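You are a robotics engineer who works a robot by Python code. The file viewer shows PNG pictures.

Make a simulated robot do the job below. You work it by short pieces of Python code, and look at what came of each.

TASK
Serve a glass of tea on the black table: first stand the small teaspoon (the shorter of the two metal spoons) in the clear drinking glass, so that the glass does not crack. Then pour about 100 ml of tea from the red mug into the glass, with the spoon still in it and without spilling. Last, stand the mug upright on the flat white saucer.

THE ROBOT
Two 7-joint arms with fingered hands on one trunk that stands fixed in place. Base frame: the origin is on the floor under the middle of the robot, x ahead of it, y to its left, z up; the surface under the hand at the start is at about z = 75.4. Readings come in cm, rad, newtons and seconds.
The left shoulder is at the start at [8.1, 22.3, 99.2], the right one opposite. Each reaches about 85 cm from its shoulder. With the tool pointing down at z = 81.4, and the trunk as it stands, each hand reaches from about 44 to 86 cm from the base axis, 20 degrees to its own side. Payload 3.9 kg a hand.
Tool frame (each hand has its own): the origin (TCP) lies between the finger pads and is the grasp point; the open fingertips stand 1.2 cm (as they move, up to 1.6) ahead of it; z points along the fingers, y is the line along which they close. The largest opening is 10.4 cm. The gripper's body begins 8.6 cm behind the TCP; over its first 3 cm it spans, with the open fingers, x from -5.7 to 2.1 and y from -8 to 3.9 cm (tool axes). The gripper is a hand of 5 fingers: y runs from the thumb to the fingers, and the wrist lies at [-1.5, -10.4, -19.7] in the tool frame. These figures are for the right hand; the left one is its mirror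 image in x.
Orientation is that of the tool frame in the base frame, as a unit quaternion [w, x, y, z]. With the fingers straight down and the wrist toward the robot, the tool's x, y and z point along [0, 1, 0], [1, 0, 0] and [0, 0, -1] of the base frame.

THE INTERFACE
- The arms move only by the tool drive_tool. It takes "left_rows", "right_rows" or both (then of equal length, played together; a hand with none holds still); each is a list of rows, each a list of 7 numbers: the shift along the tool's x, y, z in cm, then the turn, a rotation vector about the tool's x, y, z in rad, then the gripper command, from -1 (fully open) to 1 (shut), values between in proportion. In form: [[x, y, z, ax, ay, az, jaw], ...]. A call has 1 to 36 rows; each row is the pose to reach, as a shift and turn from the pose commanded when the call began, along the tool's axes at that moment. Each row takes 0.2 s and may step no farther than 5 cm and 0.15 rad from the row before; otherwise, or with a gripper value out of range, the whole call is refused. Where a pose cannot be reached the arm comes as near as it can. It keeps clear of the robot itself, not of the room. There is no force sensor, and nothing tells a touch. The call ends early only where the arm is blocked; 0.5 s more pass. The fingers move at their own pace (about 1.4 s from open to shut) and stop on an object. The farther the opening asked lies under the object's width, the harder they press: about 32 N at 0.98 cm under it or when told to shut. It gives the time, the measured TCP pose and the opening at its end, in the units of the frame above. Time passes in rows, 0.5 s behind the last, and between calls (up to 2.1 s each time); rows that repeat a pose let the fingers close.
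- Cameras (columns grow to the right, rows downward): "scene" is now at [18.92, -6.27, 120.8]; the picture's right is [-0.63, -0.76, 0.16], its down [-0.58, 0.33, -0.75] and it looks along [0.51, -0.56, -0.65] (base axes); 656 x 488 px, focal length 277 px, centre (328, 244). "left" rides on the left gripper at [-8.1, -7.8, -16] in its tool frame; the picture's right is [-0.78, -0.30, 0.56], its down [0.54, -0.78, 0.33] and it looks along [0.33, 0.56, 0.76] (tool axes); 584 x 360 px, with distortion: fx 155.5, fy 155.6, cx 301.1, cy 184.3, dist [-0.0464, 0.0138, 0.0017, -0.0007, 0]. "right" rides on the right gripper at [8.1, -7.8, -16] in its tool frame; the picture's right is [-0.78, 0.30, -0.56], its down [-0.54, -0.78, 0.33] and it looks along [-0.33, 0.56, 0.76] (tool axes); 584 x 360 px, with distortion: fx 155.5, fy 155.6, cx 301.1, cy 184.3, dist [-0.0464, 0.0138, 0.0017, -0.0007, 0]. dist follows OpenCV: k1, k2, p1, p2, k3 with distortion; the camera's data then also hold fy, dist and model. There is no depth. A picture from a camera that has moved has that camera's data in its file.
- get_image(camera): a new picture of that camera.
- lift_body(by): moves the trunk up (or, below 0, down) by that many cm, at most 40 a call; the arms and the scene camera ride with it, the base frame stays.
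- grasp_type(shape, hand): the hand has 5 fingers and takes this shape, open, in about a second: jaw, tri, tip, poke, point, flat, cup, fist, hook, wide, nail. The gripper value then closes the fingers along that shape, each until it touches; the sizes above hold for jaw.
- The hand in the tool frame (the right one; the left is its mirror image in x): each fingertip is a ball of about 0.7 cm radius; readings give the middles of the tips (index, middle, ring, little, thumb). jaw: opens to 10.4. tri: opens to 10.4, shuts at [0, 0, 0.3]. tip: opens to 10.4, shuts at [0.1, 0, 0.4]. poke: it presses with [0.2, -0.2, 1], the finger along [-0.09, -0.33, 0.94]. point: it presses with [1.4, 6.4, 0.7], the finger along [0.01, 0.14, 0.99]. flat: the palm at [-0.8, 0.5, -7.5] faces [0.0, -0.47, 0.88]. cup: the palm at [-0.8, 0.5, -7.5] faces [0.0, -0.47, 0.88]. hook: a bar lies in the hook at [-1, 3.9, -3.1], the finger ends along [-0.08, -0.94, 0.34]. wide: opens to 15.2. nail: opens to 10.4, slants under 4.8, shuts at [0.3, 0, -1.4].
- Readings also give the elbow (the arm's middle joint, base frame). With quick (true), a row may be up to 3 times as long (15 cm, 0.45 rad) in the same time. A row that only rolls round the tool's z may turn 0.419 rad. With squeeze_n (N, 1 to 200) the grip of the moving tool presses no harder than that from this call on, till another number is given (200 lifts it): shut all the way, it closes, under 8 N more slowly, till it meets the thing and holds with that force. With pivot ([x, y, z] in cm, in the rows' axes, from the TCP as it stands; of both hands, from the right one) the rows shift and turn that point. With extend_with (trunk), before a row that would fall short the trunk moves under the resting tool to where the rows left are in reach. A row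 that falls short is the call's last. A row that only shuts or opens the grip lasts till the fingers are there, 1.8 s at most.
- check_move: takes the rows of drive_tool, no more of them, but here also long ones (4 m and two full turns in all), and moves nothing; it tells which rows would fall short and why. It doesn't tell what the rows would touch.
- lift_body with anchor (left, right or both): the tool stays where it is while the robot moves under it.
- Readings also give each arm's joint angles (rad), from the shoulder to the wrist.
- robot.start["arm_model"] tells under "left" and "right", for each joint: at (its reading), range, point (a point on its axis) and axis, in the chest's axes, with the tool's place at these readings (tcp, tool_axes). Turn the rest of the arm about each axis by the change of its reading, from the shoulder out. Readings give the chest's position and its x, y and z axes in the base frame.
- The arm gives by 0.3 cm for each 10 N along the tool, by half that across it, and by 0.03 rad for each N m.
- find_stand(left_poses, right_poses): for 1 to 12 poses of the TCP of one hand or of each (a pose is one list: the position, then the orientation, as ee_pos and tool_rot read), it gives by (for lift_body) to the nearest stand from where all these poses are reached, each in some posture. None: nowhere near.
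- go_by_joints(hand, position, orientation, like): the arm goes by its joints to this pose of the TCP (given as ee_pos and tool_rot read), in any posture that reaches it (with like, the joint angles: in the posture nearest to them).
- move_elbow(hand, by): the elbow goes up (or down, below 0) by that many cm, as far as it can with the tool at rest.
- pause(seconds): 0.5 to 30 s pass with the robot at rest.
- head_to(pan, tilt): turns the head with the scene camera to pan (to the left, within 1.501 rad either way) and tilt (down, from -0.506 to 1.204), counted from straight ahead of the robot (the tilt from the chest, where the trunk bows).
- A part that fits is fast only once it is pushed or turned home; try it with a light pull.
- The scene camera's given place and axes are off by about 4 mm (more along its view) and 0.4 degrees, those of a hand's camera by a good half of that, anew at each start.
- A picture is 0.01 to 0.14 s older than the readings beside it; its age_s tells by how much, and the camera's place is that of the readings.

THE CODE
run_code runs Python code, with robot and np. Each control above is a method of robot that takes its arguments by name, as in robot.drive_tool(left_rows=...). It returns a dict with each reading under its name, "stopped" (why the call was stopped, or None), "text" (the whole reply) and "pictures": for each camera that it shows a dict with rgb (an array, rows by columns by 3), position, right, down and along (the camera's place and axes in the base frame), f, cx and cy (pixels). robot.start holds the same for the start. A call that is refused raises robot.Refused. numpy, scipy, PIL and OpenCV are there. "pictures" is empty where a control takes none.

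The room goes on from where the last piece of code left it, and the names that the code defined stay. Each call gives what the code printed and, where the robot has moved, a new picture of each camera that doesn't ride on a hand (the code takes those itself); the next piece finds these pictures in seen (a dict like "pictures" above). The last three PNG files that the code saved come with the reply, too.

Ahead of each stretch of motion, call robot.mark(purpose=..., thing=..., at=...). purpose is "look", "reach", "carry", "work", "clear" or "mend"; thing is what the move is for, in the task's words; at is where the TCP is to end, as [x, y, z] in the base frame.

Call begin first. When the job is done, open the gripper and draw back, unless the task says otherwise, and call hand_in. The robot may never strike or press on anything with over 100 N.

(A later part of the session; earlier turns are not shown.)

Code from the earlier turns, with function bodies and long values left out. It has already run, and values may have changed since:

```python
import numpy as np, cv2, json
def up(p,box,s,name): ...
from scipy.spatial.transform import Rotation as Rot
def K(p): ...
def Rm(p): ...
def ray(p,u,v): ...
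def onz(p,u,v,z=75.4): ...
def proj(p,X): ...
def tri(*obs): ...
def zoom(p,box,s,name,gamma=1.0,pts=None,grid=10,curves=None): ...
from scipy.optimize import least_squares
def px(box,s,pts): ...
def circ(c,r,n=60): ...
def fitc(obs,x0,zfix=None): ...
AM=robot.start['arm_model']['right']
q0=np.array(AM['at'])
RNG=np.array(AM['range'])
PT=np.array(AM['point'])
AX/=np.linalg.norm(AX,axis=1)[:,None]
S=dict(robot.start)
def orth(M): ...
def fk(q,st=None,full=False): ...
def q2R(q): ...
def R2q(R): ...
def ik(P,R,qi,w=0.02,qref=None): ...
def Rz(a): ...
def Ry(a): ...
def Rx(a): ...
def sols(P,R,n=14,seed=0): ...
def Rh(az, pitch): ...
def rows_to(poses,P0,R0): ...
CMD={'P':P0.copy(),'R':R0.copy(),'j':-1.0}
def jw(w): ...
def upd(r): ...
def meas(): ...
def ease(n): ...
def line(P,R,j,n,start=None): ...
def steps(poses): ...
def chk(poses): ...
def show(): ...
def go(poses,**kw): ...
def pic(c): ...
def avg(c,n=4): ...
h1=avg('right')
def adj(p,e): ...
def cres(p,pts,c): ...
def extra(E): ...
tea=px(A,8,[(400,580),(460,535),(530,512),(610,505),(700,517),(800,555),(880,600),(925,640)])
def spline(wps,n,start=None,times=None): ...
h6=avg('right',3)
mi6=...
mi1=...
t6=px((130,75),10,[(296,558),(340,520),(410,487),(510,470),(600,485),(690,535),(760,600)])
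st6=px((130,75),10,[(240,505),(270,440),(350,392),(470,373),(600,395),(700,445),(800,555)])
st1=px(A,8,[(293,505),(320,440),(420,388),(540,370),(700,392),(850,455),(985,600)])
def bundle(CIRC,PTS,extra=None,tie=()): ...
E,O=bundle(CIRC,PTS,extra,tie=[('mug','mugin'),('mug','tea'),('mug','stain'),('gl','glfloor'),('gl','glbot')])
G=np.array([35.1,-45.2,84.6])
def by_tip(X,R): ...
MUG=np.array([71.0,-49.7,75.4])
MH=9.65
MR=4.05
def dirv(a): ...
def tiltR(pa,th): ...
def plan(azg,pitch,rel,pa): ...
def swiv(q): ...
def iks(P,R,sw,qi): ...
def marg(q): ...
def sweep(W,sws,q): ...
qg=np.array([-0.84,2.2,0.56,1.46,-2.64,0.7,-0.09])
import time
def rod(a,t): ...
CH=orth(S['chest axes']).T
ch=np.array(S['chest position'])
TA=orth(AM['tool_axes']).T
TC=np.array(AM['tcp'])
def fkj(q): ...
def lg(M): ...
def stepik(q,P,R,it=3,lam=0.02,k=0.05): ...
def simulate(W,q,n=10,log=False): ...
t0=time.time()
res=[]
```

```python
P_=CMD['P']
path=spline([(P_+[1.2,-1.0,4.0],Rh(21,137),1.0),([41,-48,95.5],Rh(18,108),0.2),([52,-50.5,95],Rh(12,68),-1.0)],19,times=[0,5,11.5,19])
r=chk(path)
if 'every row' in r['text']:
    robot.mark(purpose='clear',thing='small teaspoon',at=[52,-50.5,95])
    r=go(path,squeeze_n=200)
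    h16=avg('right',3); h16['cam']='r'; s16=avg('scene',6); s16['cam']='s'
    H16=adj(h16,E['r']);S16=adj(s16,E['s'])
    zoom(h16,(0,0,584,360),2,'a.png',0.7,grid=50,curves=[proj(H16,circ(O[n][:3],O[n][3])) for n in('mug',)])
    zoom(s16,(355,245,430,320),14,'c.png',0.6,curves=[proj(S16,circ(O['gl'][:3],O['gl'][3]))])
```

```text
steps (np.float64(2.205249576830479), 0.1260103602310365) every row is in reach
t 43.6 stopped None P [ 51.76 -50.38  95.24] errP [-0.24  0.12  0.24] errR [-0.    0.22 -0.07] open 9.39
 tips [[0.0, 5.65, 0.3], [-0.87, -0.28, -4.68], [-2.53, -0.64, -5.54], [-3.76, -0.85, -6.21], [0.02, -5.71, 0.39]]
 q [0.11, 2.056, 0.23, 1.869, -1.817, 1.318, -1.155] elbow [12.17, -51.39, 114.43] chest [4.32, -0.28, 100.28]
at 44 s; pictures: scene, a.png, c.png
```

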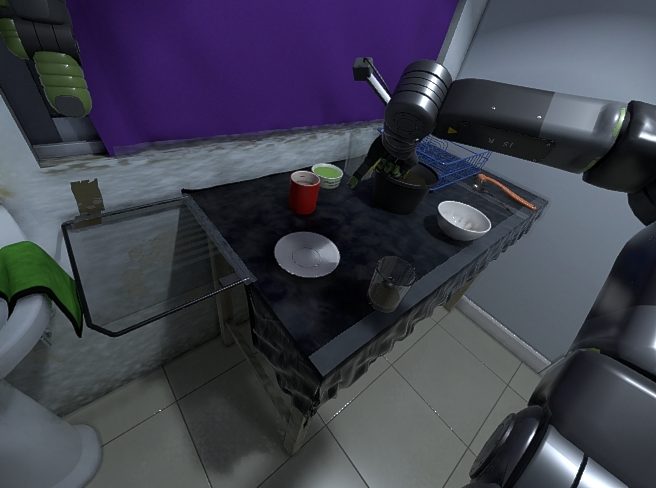

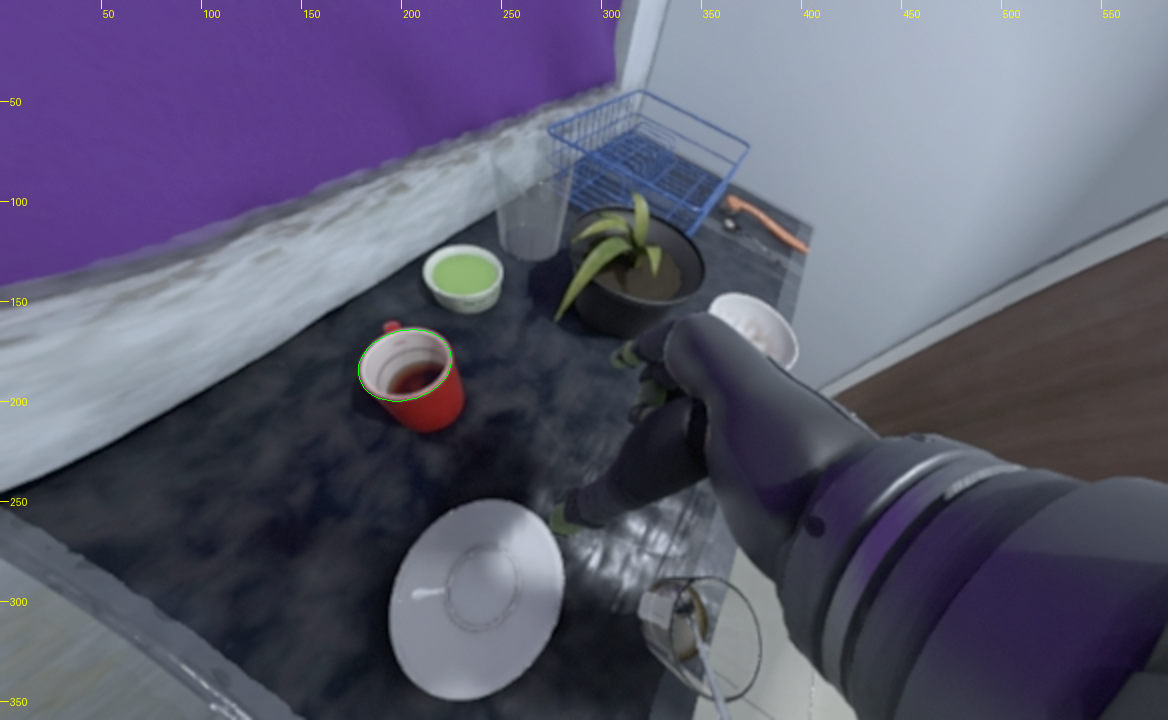

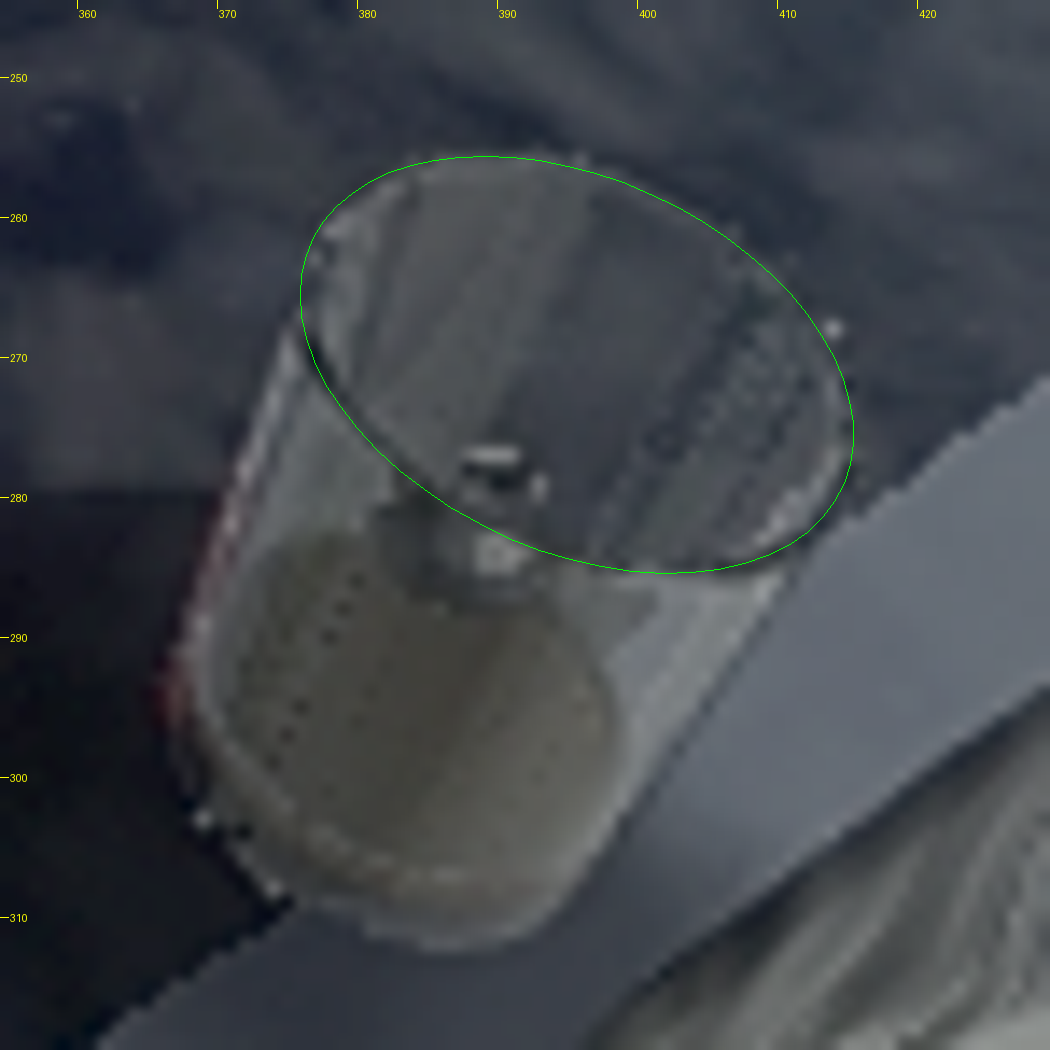

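```python
MUG=np.array([71.0,-49.6,75.4])
azg=10; Rg=Rh(azg,33); Pg=MUG+0.45*dirv(azg)+[0,0,6.2]
robot.mark(purpose='reach',thing='red mug',at=[float(x) for x in Pg])
r=robot.grasp_type(shape='jaw',hand='right'); upd(r); CMD['j']=-1.0
path=spline([([58.5,-51.3,90.5],Rh(11,46),-1.0),(Pg-7.5*Rg[:,2],Rg,-1.0)],10)
r=chk(path)
if 'every row' in r['text']:
    r=go(path)
    h17=avg('right',4); h17['cam']='r'; s17=avg('scene',4); s17['cam']='s'
    H17=adj(h17,E['r']);S17=adj(s17,E['s'])
    zoom(h17,(0,0,584,360),2,'a.png',0.7,grid=50)
    zoom(h17,(210,140,350,280),8,'b.png',0.8,curves=[proj(H17,circ(O[n][:3],O[n][3])) for n in('mug','tea')])
```

```text
steps (np.float64(2.1652407321401674), 0.07725503905517538) every row is in reach
t 47.3 stopped None P [ 65.16 -50.62  85.75] errP [-0.09 -0.01  0.07] errR [ 0.25 -0.17 -0.09] open 9.93
 tips [[0.6, 5.95, 0.35], [-1.05, 5.94, 0.34], [-2.81, 5.89, -0.01], [-4.33, 5.62, -1.9], [0.02, -5.92, 0.25]]
 q [-0.557, 2.005, 0.44, 1.752, -2.679, 0.845, -0.155] elbow [19.7, -51.75, 107.88] chest [4.37, -0.28, 100.28]
at 47 s; pictures: scene, a.png, b.png
```

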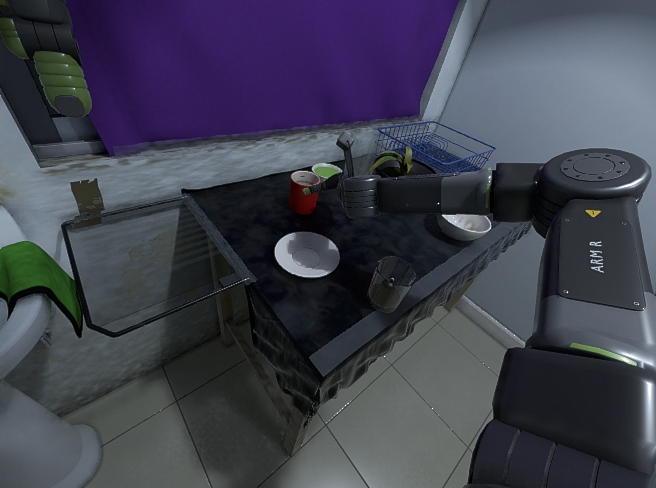

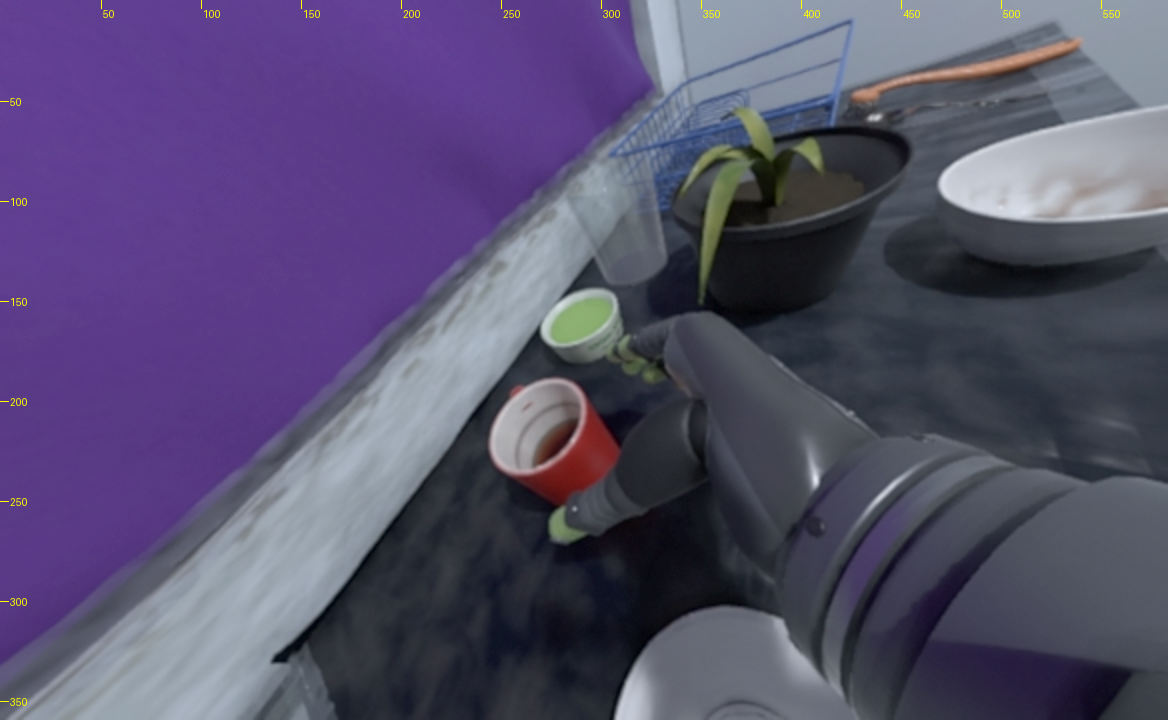

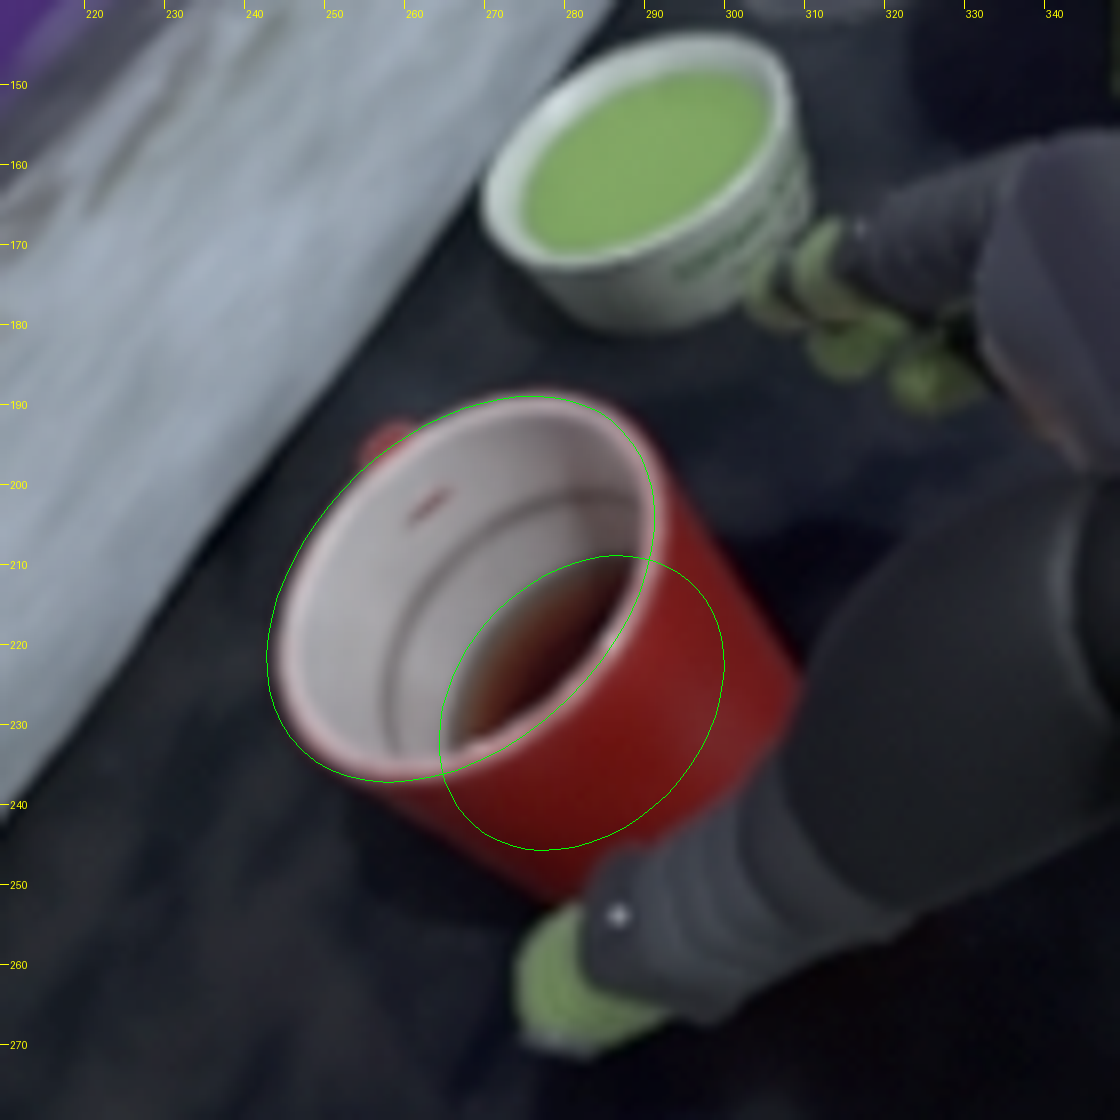

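```python
MUG=np.array([70.95,-49.7,75.4]); Pg=MUG+0.45*dirv(azg)+[0.05,-0.05,6.1]
path=line(Pg,Rg,-1.0,8)
r=chk(path)
if 'every row' in r['text']:
    r=go(path)
    h18=avg('right',4); h18['cam']='r'; H18=adj(h18,E['r'])
    zoom(h18,(210,140,350,280),8,'a.png',0.8,curves=[proj(H18,circ(O[n][:3],O[n][3])) for n in('mug',)])
    P,R=meas(); print('tips off the mug axis',[round(float(np.linalg.norm((P+R@np.array(t)-MUG)[:2])),2) for t in S['right_fingertips']])
```

```text
steps (np.float64(1.1625814711786477), 3.5540081598096403e-17) every row is in reach
t 49.2 stopped None P [ 71.41 -49.48  81.66] errP [-0.03  0.19  0.16] errR [ 0.28  0.09 -0.19] open 9.93
 tips [[0.6, 5.95, 0.35], [-1.05, 5.94, 0.34], [-2.81, 5.89, -0.01], [-4.33, 5.62, -1.9], [0.02, -5.92, 0.25]]
 q [-0.84, 2.22, 0.539, 1.489, -2.683, 0.749, 0.01] elbow [27.27, -47.7, 107.4] chest [4.51, -0.2, 100.26]
tips off the mug axis [5.92, 5.8, 5.83, 6.47, 6.1]
at 49 s; pictures: scene, a.png
```

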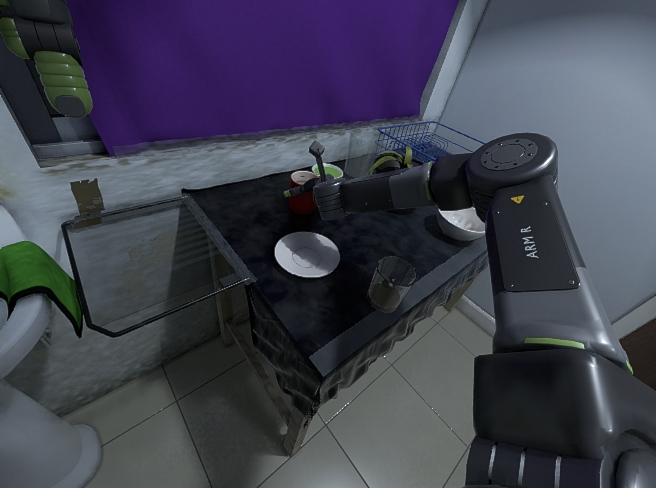

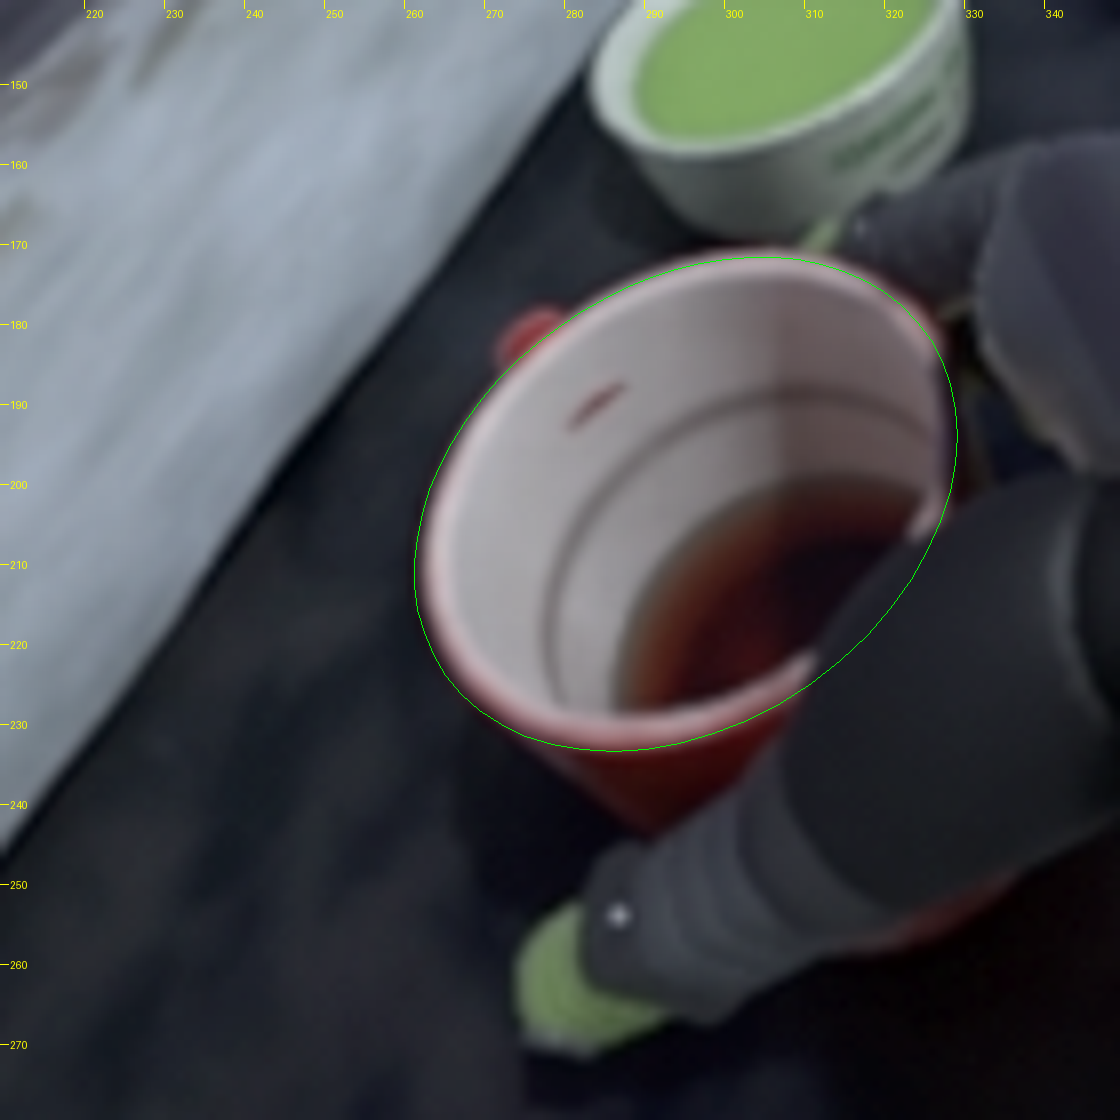

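```python
r=go([(Pg,Rg,1.0)],squeeze_n=32)
h19=avg('right',4); h19['cam']='r'; H19=adj(h19,E['r'])
zoom(h19,(230,150,350,270),9,'a.png',0.8,curves=[proj(H19,circ(O[n][:3],O[n][3])) for n in('mug',)])
P,R=meas(); print('tips',[(round(float(np.linalg.norm((P+R@np.array(t)-MUG)[:2])),2),round(float((P+R@np.array(t))[2]),1)) for t in S['right_fingertips']])
zoom(h18,(230,150,350,270),9,'b.png',0.8)
```

```text
t 50.9 stopped None P [ 71.41 -49.52  81.73] errP [-0.03  0.15  0.23] errR [ 0.4  -0.16 -0.13] open 7.46
 tips [[0.6, 5.35, 0.49], [-1.17, 4.41, 0.32], [-2.84, 4.53, -0.01], [-4.34, 4.58, -1.45], [-0.03, -4.14, 0.36]]
 q [-0.84, 2.218, 0.541, 1.489, -2.684, 0.747, 0.012] elbow [27.27, -47.7, 107.4] chest [4.49, -0.19, 100.26]
tips [(5.39, 81.9), (4.31, 80.5), (4.54, 79.3), (5.43, 78.8), (4.31, 81.5)]
at 51 s; pictures: scene, a.png, b.png
```

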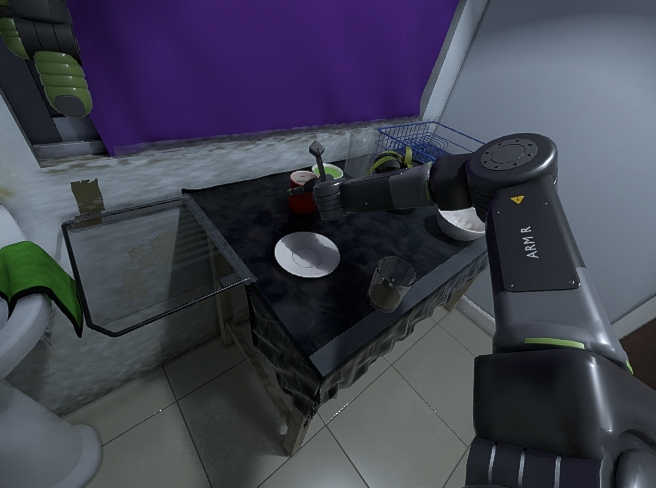

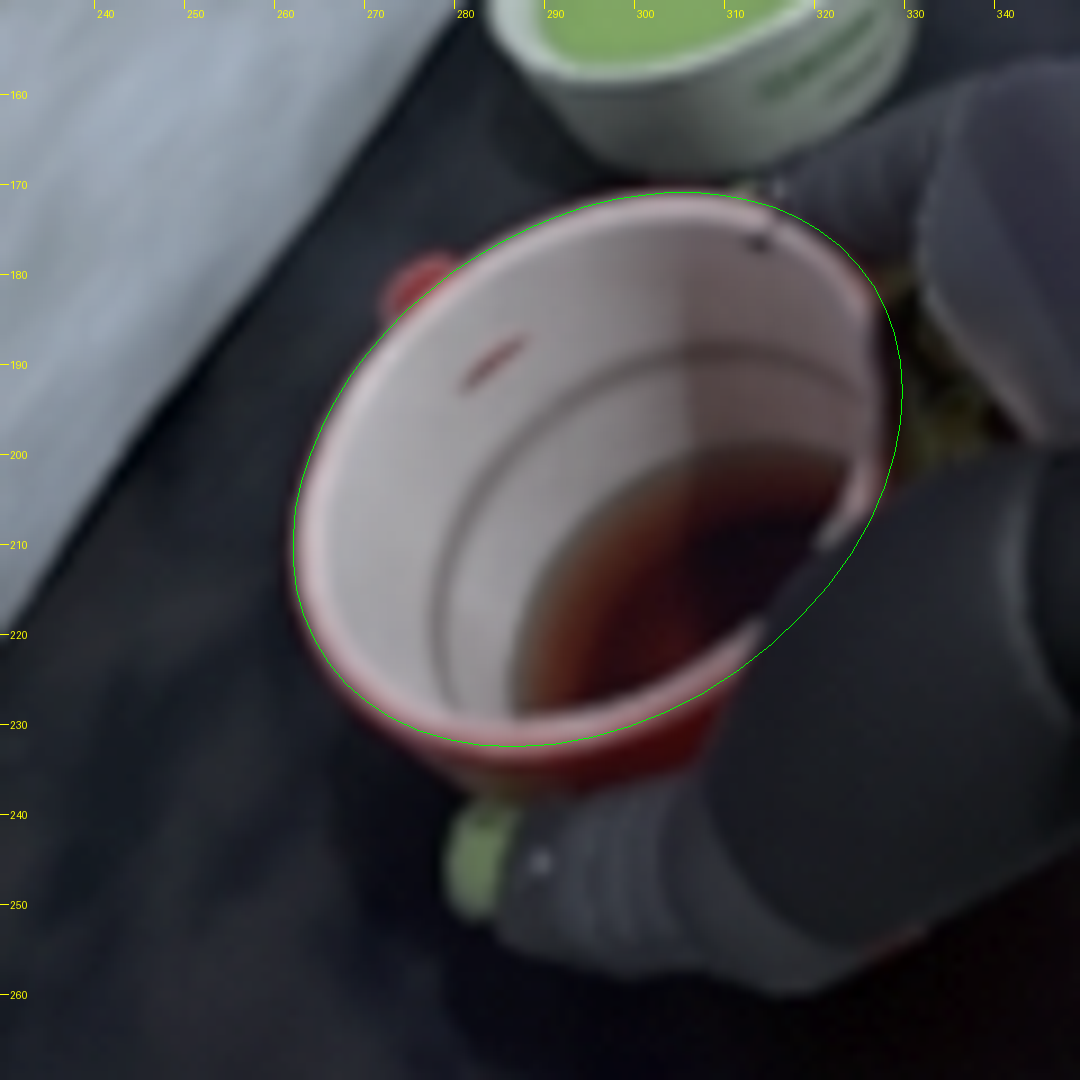

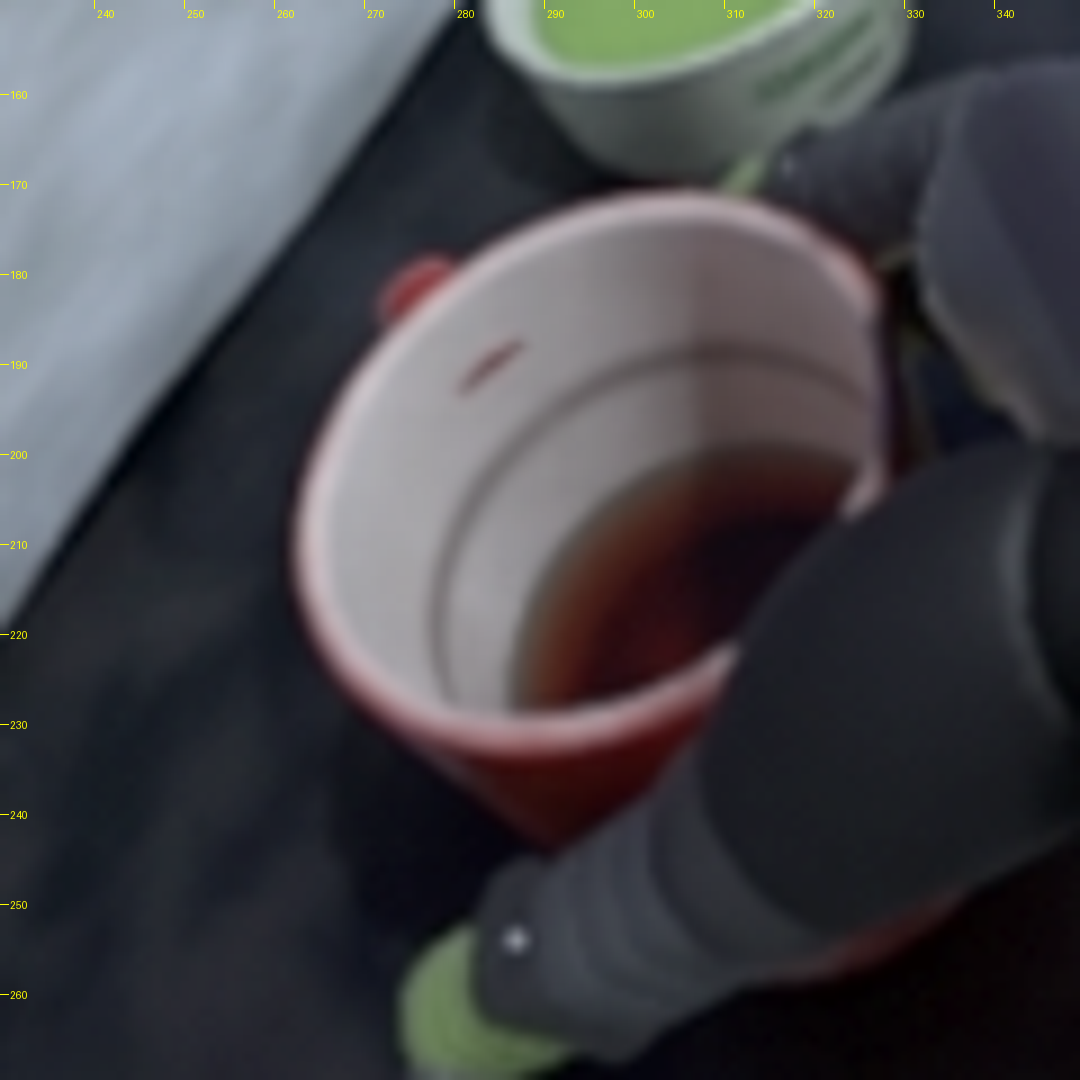

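```python
Pm,Rm_=meas()
MC=np.array([70.93,-49.6,85.08])          # middle of the mug's rim
RIMt=Rm_.T@(MC-Pm); UPt=Rm_.T@np.array([0,0,1.]); print('rim in tool',RIMt,'axis',UPt)
def upright(az): return Rz(az-azg)@Rm_
def pour_pose(pa,rel,th,back,h,RIMt=None,Ru=None):
    RIMt=globals()['RIMt'] if RIMt is None else RIMt
    Ru=upright(pa-rel) if Ru is None else Ru
    lt=RIMt+Ru.T@(4.03*dirv(pa)); R_=tiltR(pa,th)@Ru
    return (G-back*dirv(pa)+[0,0,h]-R_@lt,R_,1.0)
def hand_pts():
    pts=[]
    for a,b,ra,rb in (((0,-4.14,0.36),(0,-5.0,-2.0),.85,1.15),((0,-5.0,-2.0),(0.3,-5.2,-5),1.15,1.6),((0.3,-5.2,-5),(0,-5,-10),1.6,2.2),((-4.3,4.6,-1.5),(-4.3,4.5,-6),.8,1.1),((0.6,5.35,.5),(0.6,5.3,-4),.8,1.1),((8.1,-7.8,-16),(0,-8,-16),2.0,2.0),((-1.5,-10.4,-19.7),(-1.5,-4,-11),5,4)):
        for s in np.linspace(0,1,6): pts.append((np.array(a)*(1-s)+np.array(b)*s,ra*(1-s)+rb*s))
    return pts
HP=hand_pts()
def mug_pts():
    e1=np.cross(UPt,[0,1,0]);e1/=np.linalg.norm(e1);e2=np.cross(UPt,e1)
    return [(RIMt-UPt*d+(4.03-0.035*d)*(np.cos(t)*e1+np.sin(t)*e2),0) for d in np.linspace(0,9.68,12) for t in np.linspace(0,2*np.pi,37)]
SP=np.array([[36.3,-48,76.7]])+np.linspace(0,1,15)[:,None]*np.array([[-4.0,9.3,10.3]])
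def clear(P_,R_,pts):
    X=P_+np.array([p for p,_ in pts])@R_.T; r_=np.array([x for _,x in pts])
    rad=np.linalg.norm(X[:,:2]-G[:2],axis=1); dz=np.maximum(X[:,2]-G[2],0)
    dg=(np.hypot(rad-3.95,dz)-r_).min(); ds=(np.linalg.norm(X[:,None]-SP[None],axis=2).min(1)-r_-0.5).min()
    return round(float(dg),2),round(float(ds),2),round(float((X[:,2]-r_).min()-75.4),1)
PROF=[(0,6.5,6.0),(20,5.0,5.0),(40,2.8,4.0),(55,1.5,3.1),(65,1.3,2.5),(80,1.2,1.9)]
for rel in (30,40):
    for th,back,h in PROF:
        w=pour_pose(130,rel,th,back,h); print(rel,th,w[0],'mug',clear(w[0],w[1],mug_pts()),'hand',clear(w[0],w[1],HP))
qn=np.array(S['right_joint angles'])
for rel,pa in ((30,130),(35,135),(35,145),(45,100),(40,115)):
    W=[(CMD['P'],CMD['R'],1),(Pg+[-1,0,6],Rg,1),([55,-50,91],upright(0.5*(azg+pa-rel)),1)]+[pour_pose(pa,rel,*x) for x in PROF]
    print(rel,pa); r=chk(W[1:]); print(simulate(W,qn,8,log=True)[:3])
```

```text
rim in tool [ 2.55 -0.02 -2.22] axis [ 0.84 -0.01 -0.54]
30 0 [ 41.79 -52.79  87.25] mug (2.77, 5.3, 5.5) hand (4.24, 9.75, 8.2)
30 20 [ 41.42 -52.35  87.69] mug (2.85, 6.49, 5.2) hand (3.77, 9.26, 10.5)
30 40 [ 40.25 -50.95  88.35] mug (1.84, 7.43, 6.0) hand (2.72, 8.38, 10.5)
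30 55 [ 39.35 -49.88  88.74] mug (1.28, 6.08, 7.0) hand (2.12, 7.78, 10.5)
30 65 [ 39.06 -49.53  88.96] mug (1.27, 5.53, 7.9) hand (2.1, 7.76, 10.5)
30 80 [ 38.58 -48.97  89.47] mug (1.54, 5.02, 9.8) hand (2.31, 7.94, 10.9)
40 0 [ 41.87 -52.78  87.25] mug (2.77, 5.3, 5.5) hand (3.67, 9.27, 8.2)
40 20 [ 41.5  -52.34  87.7 ] mug (2.85, 6.49, 5.2) hand (3.12, 8.67, 10.3)
40 40 [ 40.33 -50.94  88.39] mug (1.84, 7.43, 6.0) hand (2.06, 7.73, 10.1)
40 55 [ 39.42 -49.86  88.78] mug (1.28, 6.08, 7.0) hand (1.45, 7.12, 10.1)
40 65 [ 39.12 -49.5   89.  ] mug (1.27, 5.53, 7.9) hand (1.45, 7.12, 10.1)
40 80 [ 38.64 -48.93  89.52] mug (1.54, 5.02, 9.8) hand (1.7, 7.35, 10.4)
30 130
steps (np.float64(15.838212509801721), 0.785398163397448) every row is in reach
    [-0.67  2.17  0.51  1.55 -2.55  0.76 -0.17] m 0.32 elb [ 24.68 -48.66 109.58] wr [ 51.52 -42.41  96.98]
    [ 0.04  2.25 -0.56  1.65 -2.07 -0.54 -0.94] m 0.31 elb [ 14.02 -48.35 118.21] wr [ 36.49 -58.26 100.47]
    [-0.32  2.11 -0.56  1.08 -2.51 -1.57 -1.01] m 0.35 elb [ 18.14 -50.99 111.54] wr [ 34.55 -71.72  96.72]
    [-0.07  2.23 -0.78  1.35 -2.46 -1.33 -1.37] m 0.34 elb [ 15.49 -49.01 116.73] wr [ 31.71 -68.34  99.96]
    [ 0.27  2.3  -0.92  1.65 -2.5  -1.02 -1.68] m 0.26 elb [  8.97 -47.69 119.9 ] wr [ 27.61 -63.45 101.94]
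    [ 0.53  2.33 -1.02  1.86 -2.51 -0.8  -1.93] m 0.23 elb [  3.39 -47.09 120.08] wr [ 24.41 -59.64 102.23]
    [ 0.69  2.34 -1.09  1.97 -2.5  -0.66 -2.12] m 0.23 elb [  0.01 -47.03 119.09] wr [ 22.64 -57.53 101.88]
    [ 0.95  2.34 -1.21  2.12 -2.48 -0.48 -2.43] m 0.23 elb [ -4.97 -47.1  116.1 ] wr [ 20.11 -54.51 100.81]
(np.float64(0.18408866088898757), np.float64(0.1700111201690475), np.float64(0.41581408298744577))
35 135
steps (np.float64(15.838212509801721), 0.785398163397448) every row is in reach
    [-0.67  2.17  0.51  1.55 -2.55  0.76 -0.17] m 0.32 elb [ 24.68 -48.66 109.58] wr [ 51.52 -42.41  96.98]
    [ 0.04  2.25 -0.56  1.65 -2.07 -0.54 -0.94] m 0.31 elb [ 14.02 -48.35 118.21] wr [ 36.49 -58.26 100.47]
    [-0.32  2.11 -0.54  1.1  -2.51 -1.55 -1.  ] m 0.35 elb [ 18.39 -50.83 111.7 ] wr [ 35.22 -71.1   96.72]
    [-0.07  2.21 -0.75  1.35 -2.46 -1.33 -1.37] m 0.35 elb [ 15.46 -49.27 116.34] wr [ 32.17 -68.05  99.42]
    [ 0.27  2.27 -0.92  1.64 -2.48 -1.05 -1.71] m 0.30 elb [  9.   -48.37 119.03] wr [ 27.85 -63.72 100.94]
    [ 0.54  2.29 -1.03  1.83 -2.48 -0.86 -1.98] m 0.28 elb [  3.52 -48.05 118.92] wr [ 24.55 -60.42 100.95]
    [ 0.7   2.29 -1.11  1.93 -2.48 -0.75 -2.16] m 0.28 elb [  0.25 -48.09 117.79] wr [ 22.76 -58.63 100.46]
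    [ 0.95  2.29 -1.25  2.06 -2.46 -0.62 -2.47] m 0.27 elb [ -4.37 -48.11 115.02] wr [ 20.25 -56.13  99.27]
(np.float64(0.18408866088898757), np.float64(0.1700111201690475), np.float64(0.41581408298744577))
35 145
steps (np.float64(15.838212509801721), 0.8726646259971647) every row is in reach
    [-0.67  2.17  0.51  1.55 -2.55  0.76 -0.17] m 0.32 elb [ 24.68 -48.66 109.58] wr [ 51.52 -42.41  96.98]
    [-0.01  2.23 -0.53  1.56 -2.2  -0.64 -0.85] m 0.33 elb [ 14.8  -48.7  117.45] wr [ 37.28 -59.85 100.47]
    [-0.54  2.15 -0.37  0.95 -2.53 -1.7  -1.03] m 0.31 elb [ 21.91 -50.05 109.98] wr [ 39.72 -70.68  96.72]
    [-0.25  2.22 -0.61  1.23 -2.48 -1.47 -1.39] m 0.34 elb [ 18.77 -48.96 115.06] wr [ 36.18 -68.21  99.42]
    [ 0.1   2.26 -0.8   1.53 -2.49 -1.22 -1.74] m 0.30 elb [ 12.61 -48.42 118.49] wr [ 31.18 -64.7  100.94]
    [ 0.35  2.27 -0.93  1.72 -2.49 -1.05 -2.01] m 0.29 elb [  7.35 -48.3  119.12] wr [ 27.35 -62.02 100.95]
    [ 0.51  2.27 -1.01  1.82 -2.48 -0.96 -2.2 ] m 0.30 elb [  4.18 -48.46 118.53] wr [ 25.28 -60.57 100.46]
    [ 0.75  2.26 -1.15  1.94 -2.46 -0.85 -2.49] m 0.30 elb [ -0.32 -48.64 116.74] wr [ 22.38 -58.54  99.27]
(np.float64(0.18408866088898757), np.float64(0.025349001614047073), np.float64(0.33658267556443494))
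45 100
steps (np.float64(18.901561674833196), 0.3926990816987242) every row is in reach
    [-0.67  2.17  0.51  1.55 -2.55  0.76 -0.17] m 0.32 elb [ 24.68 -48.66 109.58] wr [ 51.52 -42.41  96.98]
    [-0.05  1.23  0.63  1.95 -2.17  0.91 -1.54] m 0.57 elb [  6.77 -53.5   89.19] wr [ 34.74 -50.55 100.47]
    [-0.28  0.83  1.24  1.79 -1.42  1.3  -2.62] m 0.38 elb [ -1.77 -47.66  80.92] wr [ 18.71 -63.43  96.73]
    [-0.29  0.78  1.28  1.96 -1.59  1.23 -2.76] m 0.24 elb [ -2.57 -46.66  80.04] wr [ 17.99 -59.37  98.31]
    [-0.46  0.74  1.32  2.18 -1.73  1.02 -2.86] m 0.14 elb [ -6.45 -45.74  81.51] wr [ 17.03 -53.92  98.83]
    [-0.83  0.74  1.39  2.32 -1.89  0.66 -2.81] m 0.19 elb [-11.89 -45.73  88.08] wr [ 16.33 -49.94  98.27]
    [-0.89  0.71  1.37  2.39 -2.09  0.56 -2.78] m 0.12 elb [-12.97 -45.18  88.97] wr [ 15.98 -47.94  97.49]
    [-0.9   0.67  1.3   2.48 -2.44  0.48 -2.72] m 0.03 elb [-13.87 -44.17  88.67] wr [ 15.5  -45.26  96.04]
(np.float64(0.03245557065860982), np.float64(0.48147383520421444), np.float64(0.4011936346544108))
40 115
steps (np.float64(16.340775973032265), 0.5672320068981572) every row is in reach
    [-0.67  2.17  0.51  1.55 -2.55  0.76 -0.17] m 0.32 elb [ 24.68 -48.66 109.58] wr [ 51.52 -42.41  96.98]
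    [ 0.06  1.18  0.6   1.83 -1.9   0.91 -1.91] m 0.69 elb [  7.68 -53.01  87.71] wr [ 35.14 -54.06 100.48]
    [ 0.04  0.97  1.01  1.48 -1.31  1.57 -2.89] m 0.11 elb [  5.65 -50.24  82.21] wr [ 25.12 -68.36  96.73]
    [ 0.14  0.86  1.08  1.69 -1.53  1.61 -3.04] m -0.04 elb [  6.92 -48.31  79.24] wr [ 23.33 -64.54  98.88]
    [ 0.02  0.8   1.17  1.93 -1.6   1.46 -3.2 ] m -0.20 elb [  3.89 -46.98  78.01] wr [ 20.87 -59.25  99.91]
    [-0.22  0.77  1.24  2.1  -1.59  1.22 -3.33] m -0.33 elb [ -1.33 -46.38  79.05] wr [ 19.03 -55.3   99.64]
    [-0.43  0.76  1.29  2.19 -1.58  0.99 -3.43] m -0.43 elb [ -5.51 -46.17  81.34] wr [ 18.07 -53.22  99.01]
    [-0.79  0.74  1.35  2.3  -1.59  0.58 -3.58] m -0.57 elb [-11.34 -45.81  87.29] wr [ 16.75 -50.35  97.7 ]
(np.float64(-0.5734513831734924), np.float64(0.5561281521850765), np.float64(0.5080520144455241))
at 51 s; pictures: scene
```

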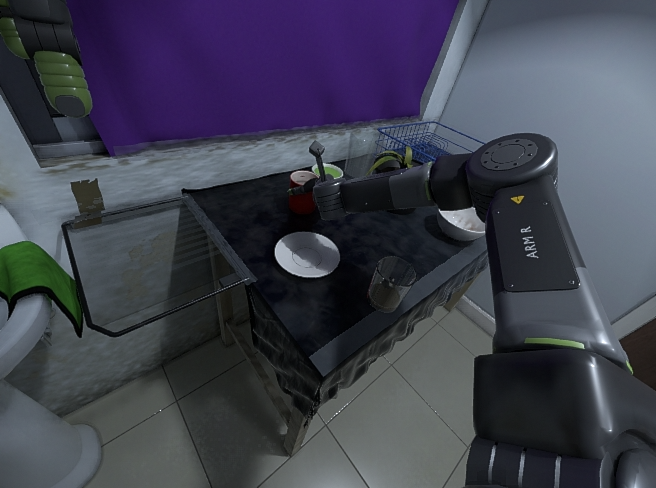

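```python
robot.mark(purpose='carry',thing='red mug',at=[42.0,-52.0,88.0])
r=go(spline([(Pg+[-0.1,0,2.5],Rg,1.0),(Pg+[-2.0,0,7.0],Rg,1.0)],8))
h20=avg('right',4); h20['cam']='r'; H20=adj(h20,E['r']); s20=avg('scene',4); s20['cam']='s'; S20=adj(s20,E['s'])
P,R=meas()
def circ3(c,n,r_,N=90):
    n=np.array(n)/np.linalg.norm(n); e1=np.cross(n,[0.3,0.5,0.1]);e1/=np.linalg.norm(e1);e2=np.cross(n,e1);t=np.linspace(0,2*np.pi,N)
    return np.array(c)+r_*(np.cos(t)[:,None]*e1+np.sin(t)[:,None]*e2)
zoom(h20,(230,150,350,270),9,'a.png',0.8,curves=[proj(H20,circ3(P+R@RIMt,R@UPt,4.03))])
zoom(s20,(280,130,370,220),11,'b.png',0.7,curves=[proj(S20,circ3(P+R@RIMt,R@UPt,4.03)),proj(S20,circ3(P+R@(RIMt-9.68*UPt),R@UPt,3.6))])
```

```text
t 53.1 stopped None P [ 69.33 -49.6   88.66] errP [-0.11  0.07  0.16] errR [ 0.12  0.07 -0.14] open 6.65
 tips [[0.6, 5.16, 0.54], [-1.17, 4.41, 0.32], [-2.82, 4.32, 0.03], [-4.24, 4.33, -1.34], [-0.03, -4.14, 0.36]]
 q [-0.585, 2.161, 0.466, 1.614, -2.529, 0.789, -0.178] elbow [23.4, -49.11, 110.7] chest [4.54, -0.25, 100.25]
at 53 s; pictures: scene, a.png, b.png
```

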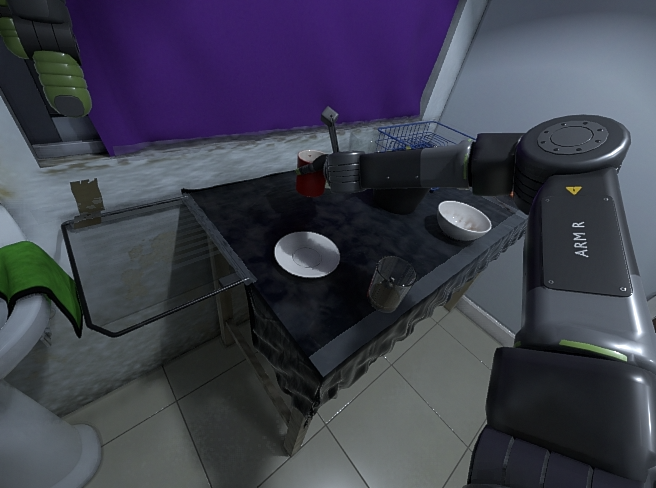

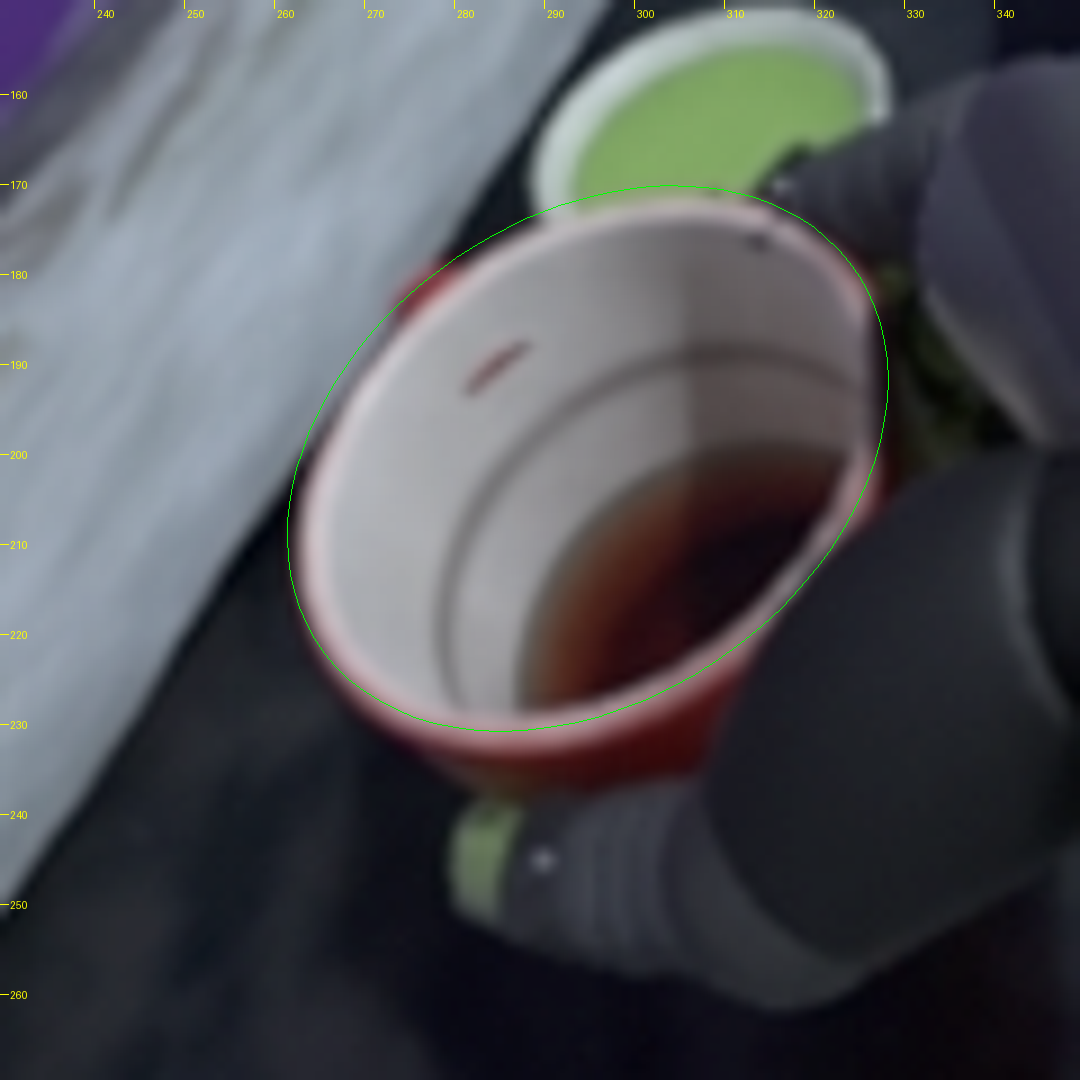

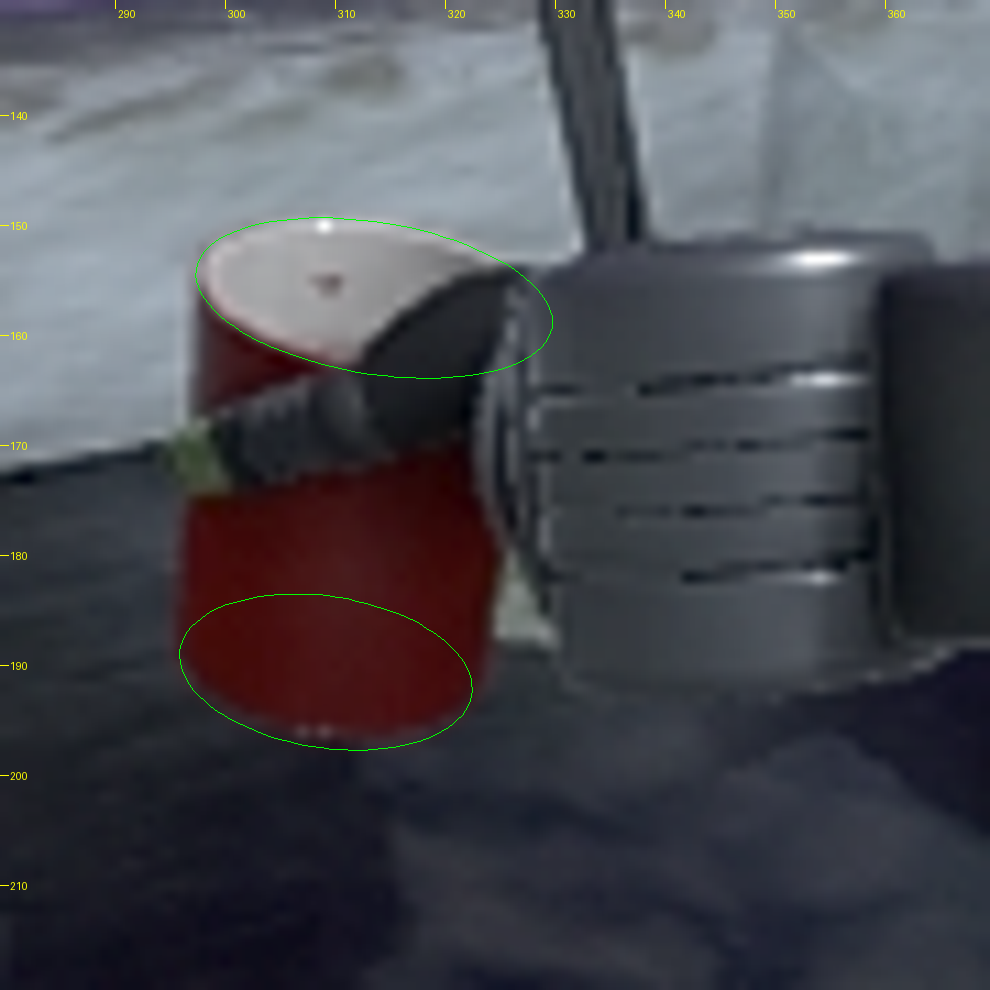

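```python
b9=(230,150)
mi18=px(b9,9,[(328,540),(350,440),(420,340),(520,262),(620,222),(700,215),(780,235),(345,630),(420,700),(520,716),(620,700),(700,667)])
st18=px(b9,9,[(458,710),(438,630),(452,540),(510,450),(600,382),(700,349),(780,350),(860,380)])
t18=px(b9,9,[(510,712),(510,660),(530,595),(580,525),(660,468),(750,442),(810,442),(860,455)])
b8=(210,140)
mi17=px(b8,8,[(298,660),(320,575),(390,480),(470,428),(540,416),(610,440),(643,500),(625,600),(560,685),(480,742),(400,757),(325,725)])
st17=px(b8,8,[(400,752),(390,690),(410,620),(470,545),(540,503),(600,495),(642,508)])
t17=px(b8,8,[(447,748),(452,700),(490,635),(550,583),(600,562),(635,562)])
views=[(h1,mi1,st1,tea),(h6,mi6,st6,t6),(h17,mi17,st17,t17),(h18,mi18,st18,t18)]
def res(x):
    out=[]
    rin,zs,rs,zt,rt=x[:5]; c=x[5:8]
    for i,(p,a,b,t) in enumerate(views):
        e=x[8+6*i:14+6*i]; Pp=adj(adj(p,E['r']),e); out+=list(e/np.r_[.15,.15,.15,.25,.25,.25])
        for pts,z,r_ in((a,0,rin),(b,zs,rs),(t,zt,rt)): out+=[v/0.4 for v in cres(Pp,np.array(pts),[c[0],c[1],c[2]-z,r_])]
    out+=list((c-[70.94,-49.6,85.0])/0.15)
    return np.array(out)
s=least_squares(res,np.r_[3.6,3,3.57,5.2,3.4,70.94,-49.6,85,np.zeros(24)],max_nfev=30); print(s.x[:8],np.std(s.fun), np.sqrt(np.diag(np.linalg.inv(s.jac.T@s.jac)))[:5])
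def vol(th,Hin=9.0,rt=3.62,rb=3.4,level=None):
    d=np.linspace(0,Hin,400); r_=rt+(rb-rt)*d/Hin
    if level is not None: return float(np.trapezoid(np.pi*r_**2*(d>=level),d))
    x0=np.clip((rt-d/np.tan(np.radians(th)))/r_,-1,1)
    return float(np.trapezoid(r_**2*(np.arccos(x0)-x0*np.sqrt(1-x0**2)),d))
for Hin in (8.7,9.0):
    print(Hin,'V0',vol(0,Hin,level=s.x[3]),[(t,round(vol(t,Hin))) for t in (50,54,58,62,66,70,72,74,76,78,80,84)])
```

```text
[  3.6    2.93   3.56   5.23   3.45  70.93 -49.6   85.11] 0.8260707247076312 [0.03 0.05 0.04 0.09 0.05]
8.7 V0 129.59842989561423 [(50, 167), (54, 143), (58, 119), (62, 96), (66, 75), (70, 56), (72, 47), (74, 39), (76, 31), (78, 24), (80, 18), (84, 7)]
9.0 V0 140.97288387401042 [(50, 178), (54, 154), (58, 128), (62, 104), (66, 81), (70, 61), (72, 51), (74, 42), (76, 34), (78, 26), (80, 19), (84, 8)]
at 53 s; pictures: none, as the robot has not moved
```

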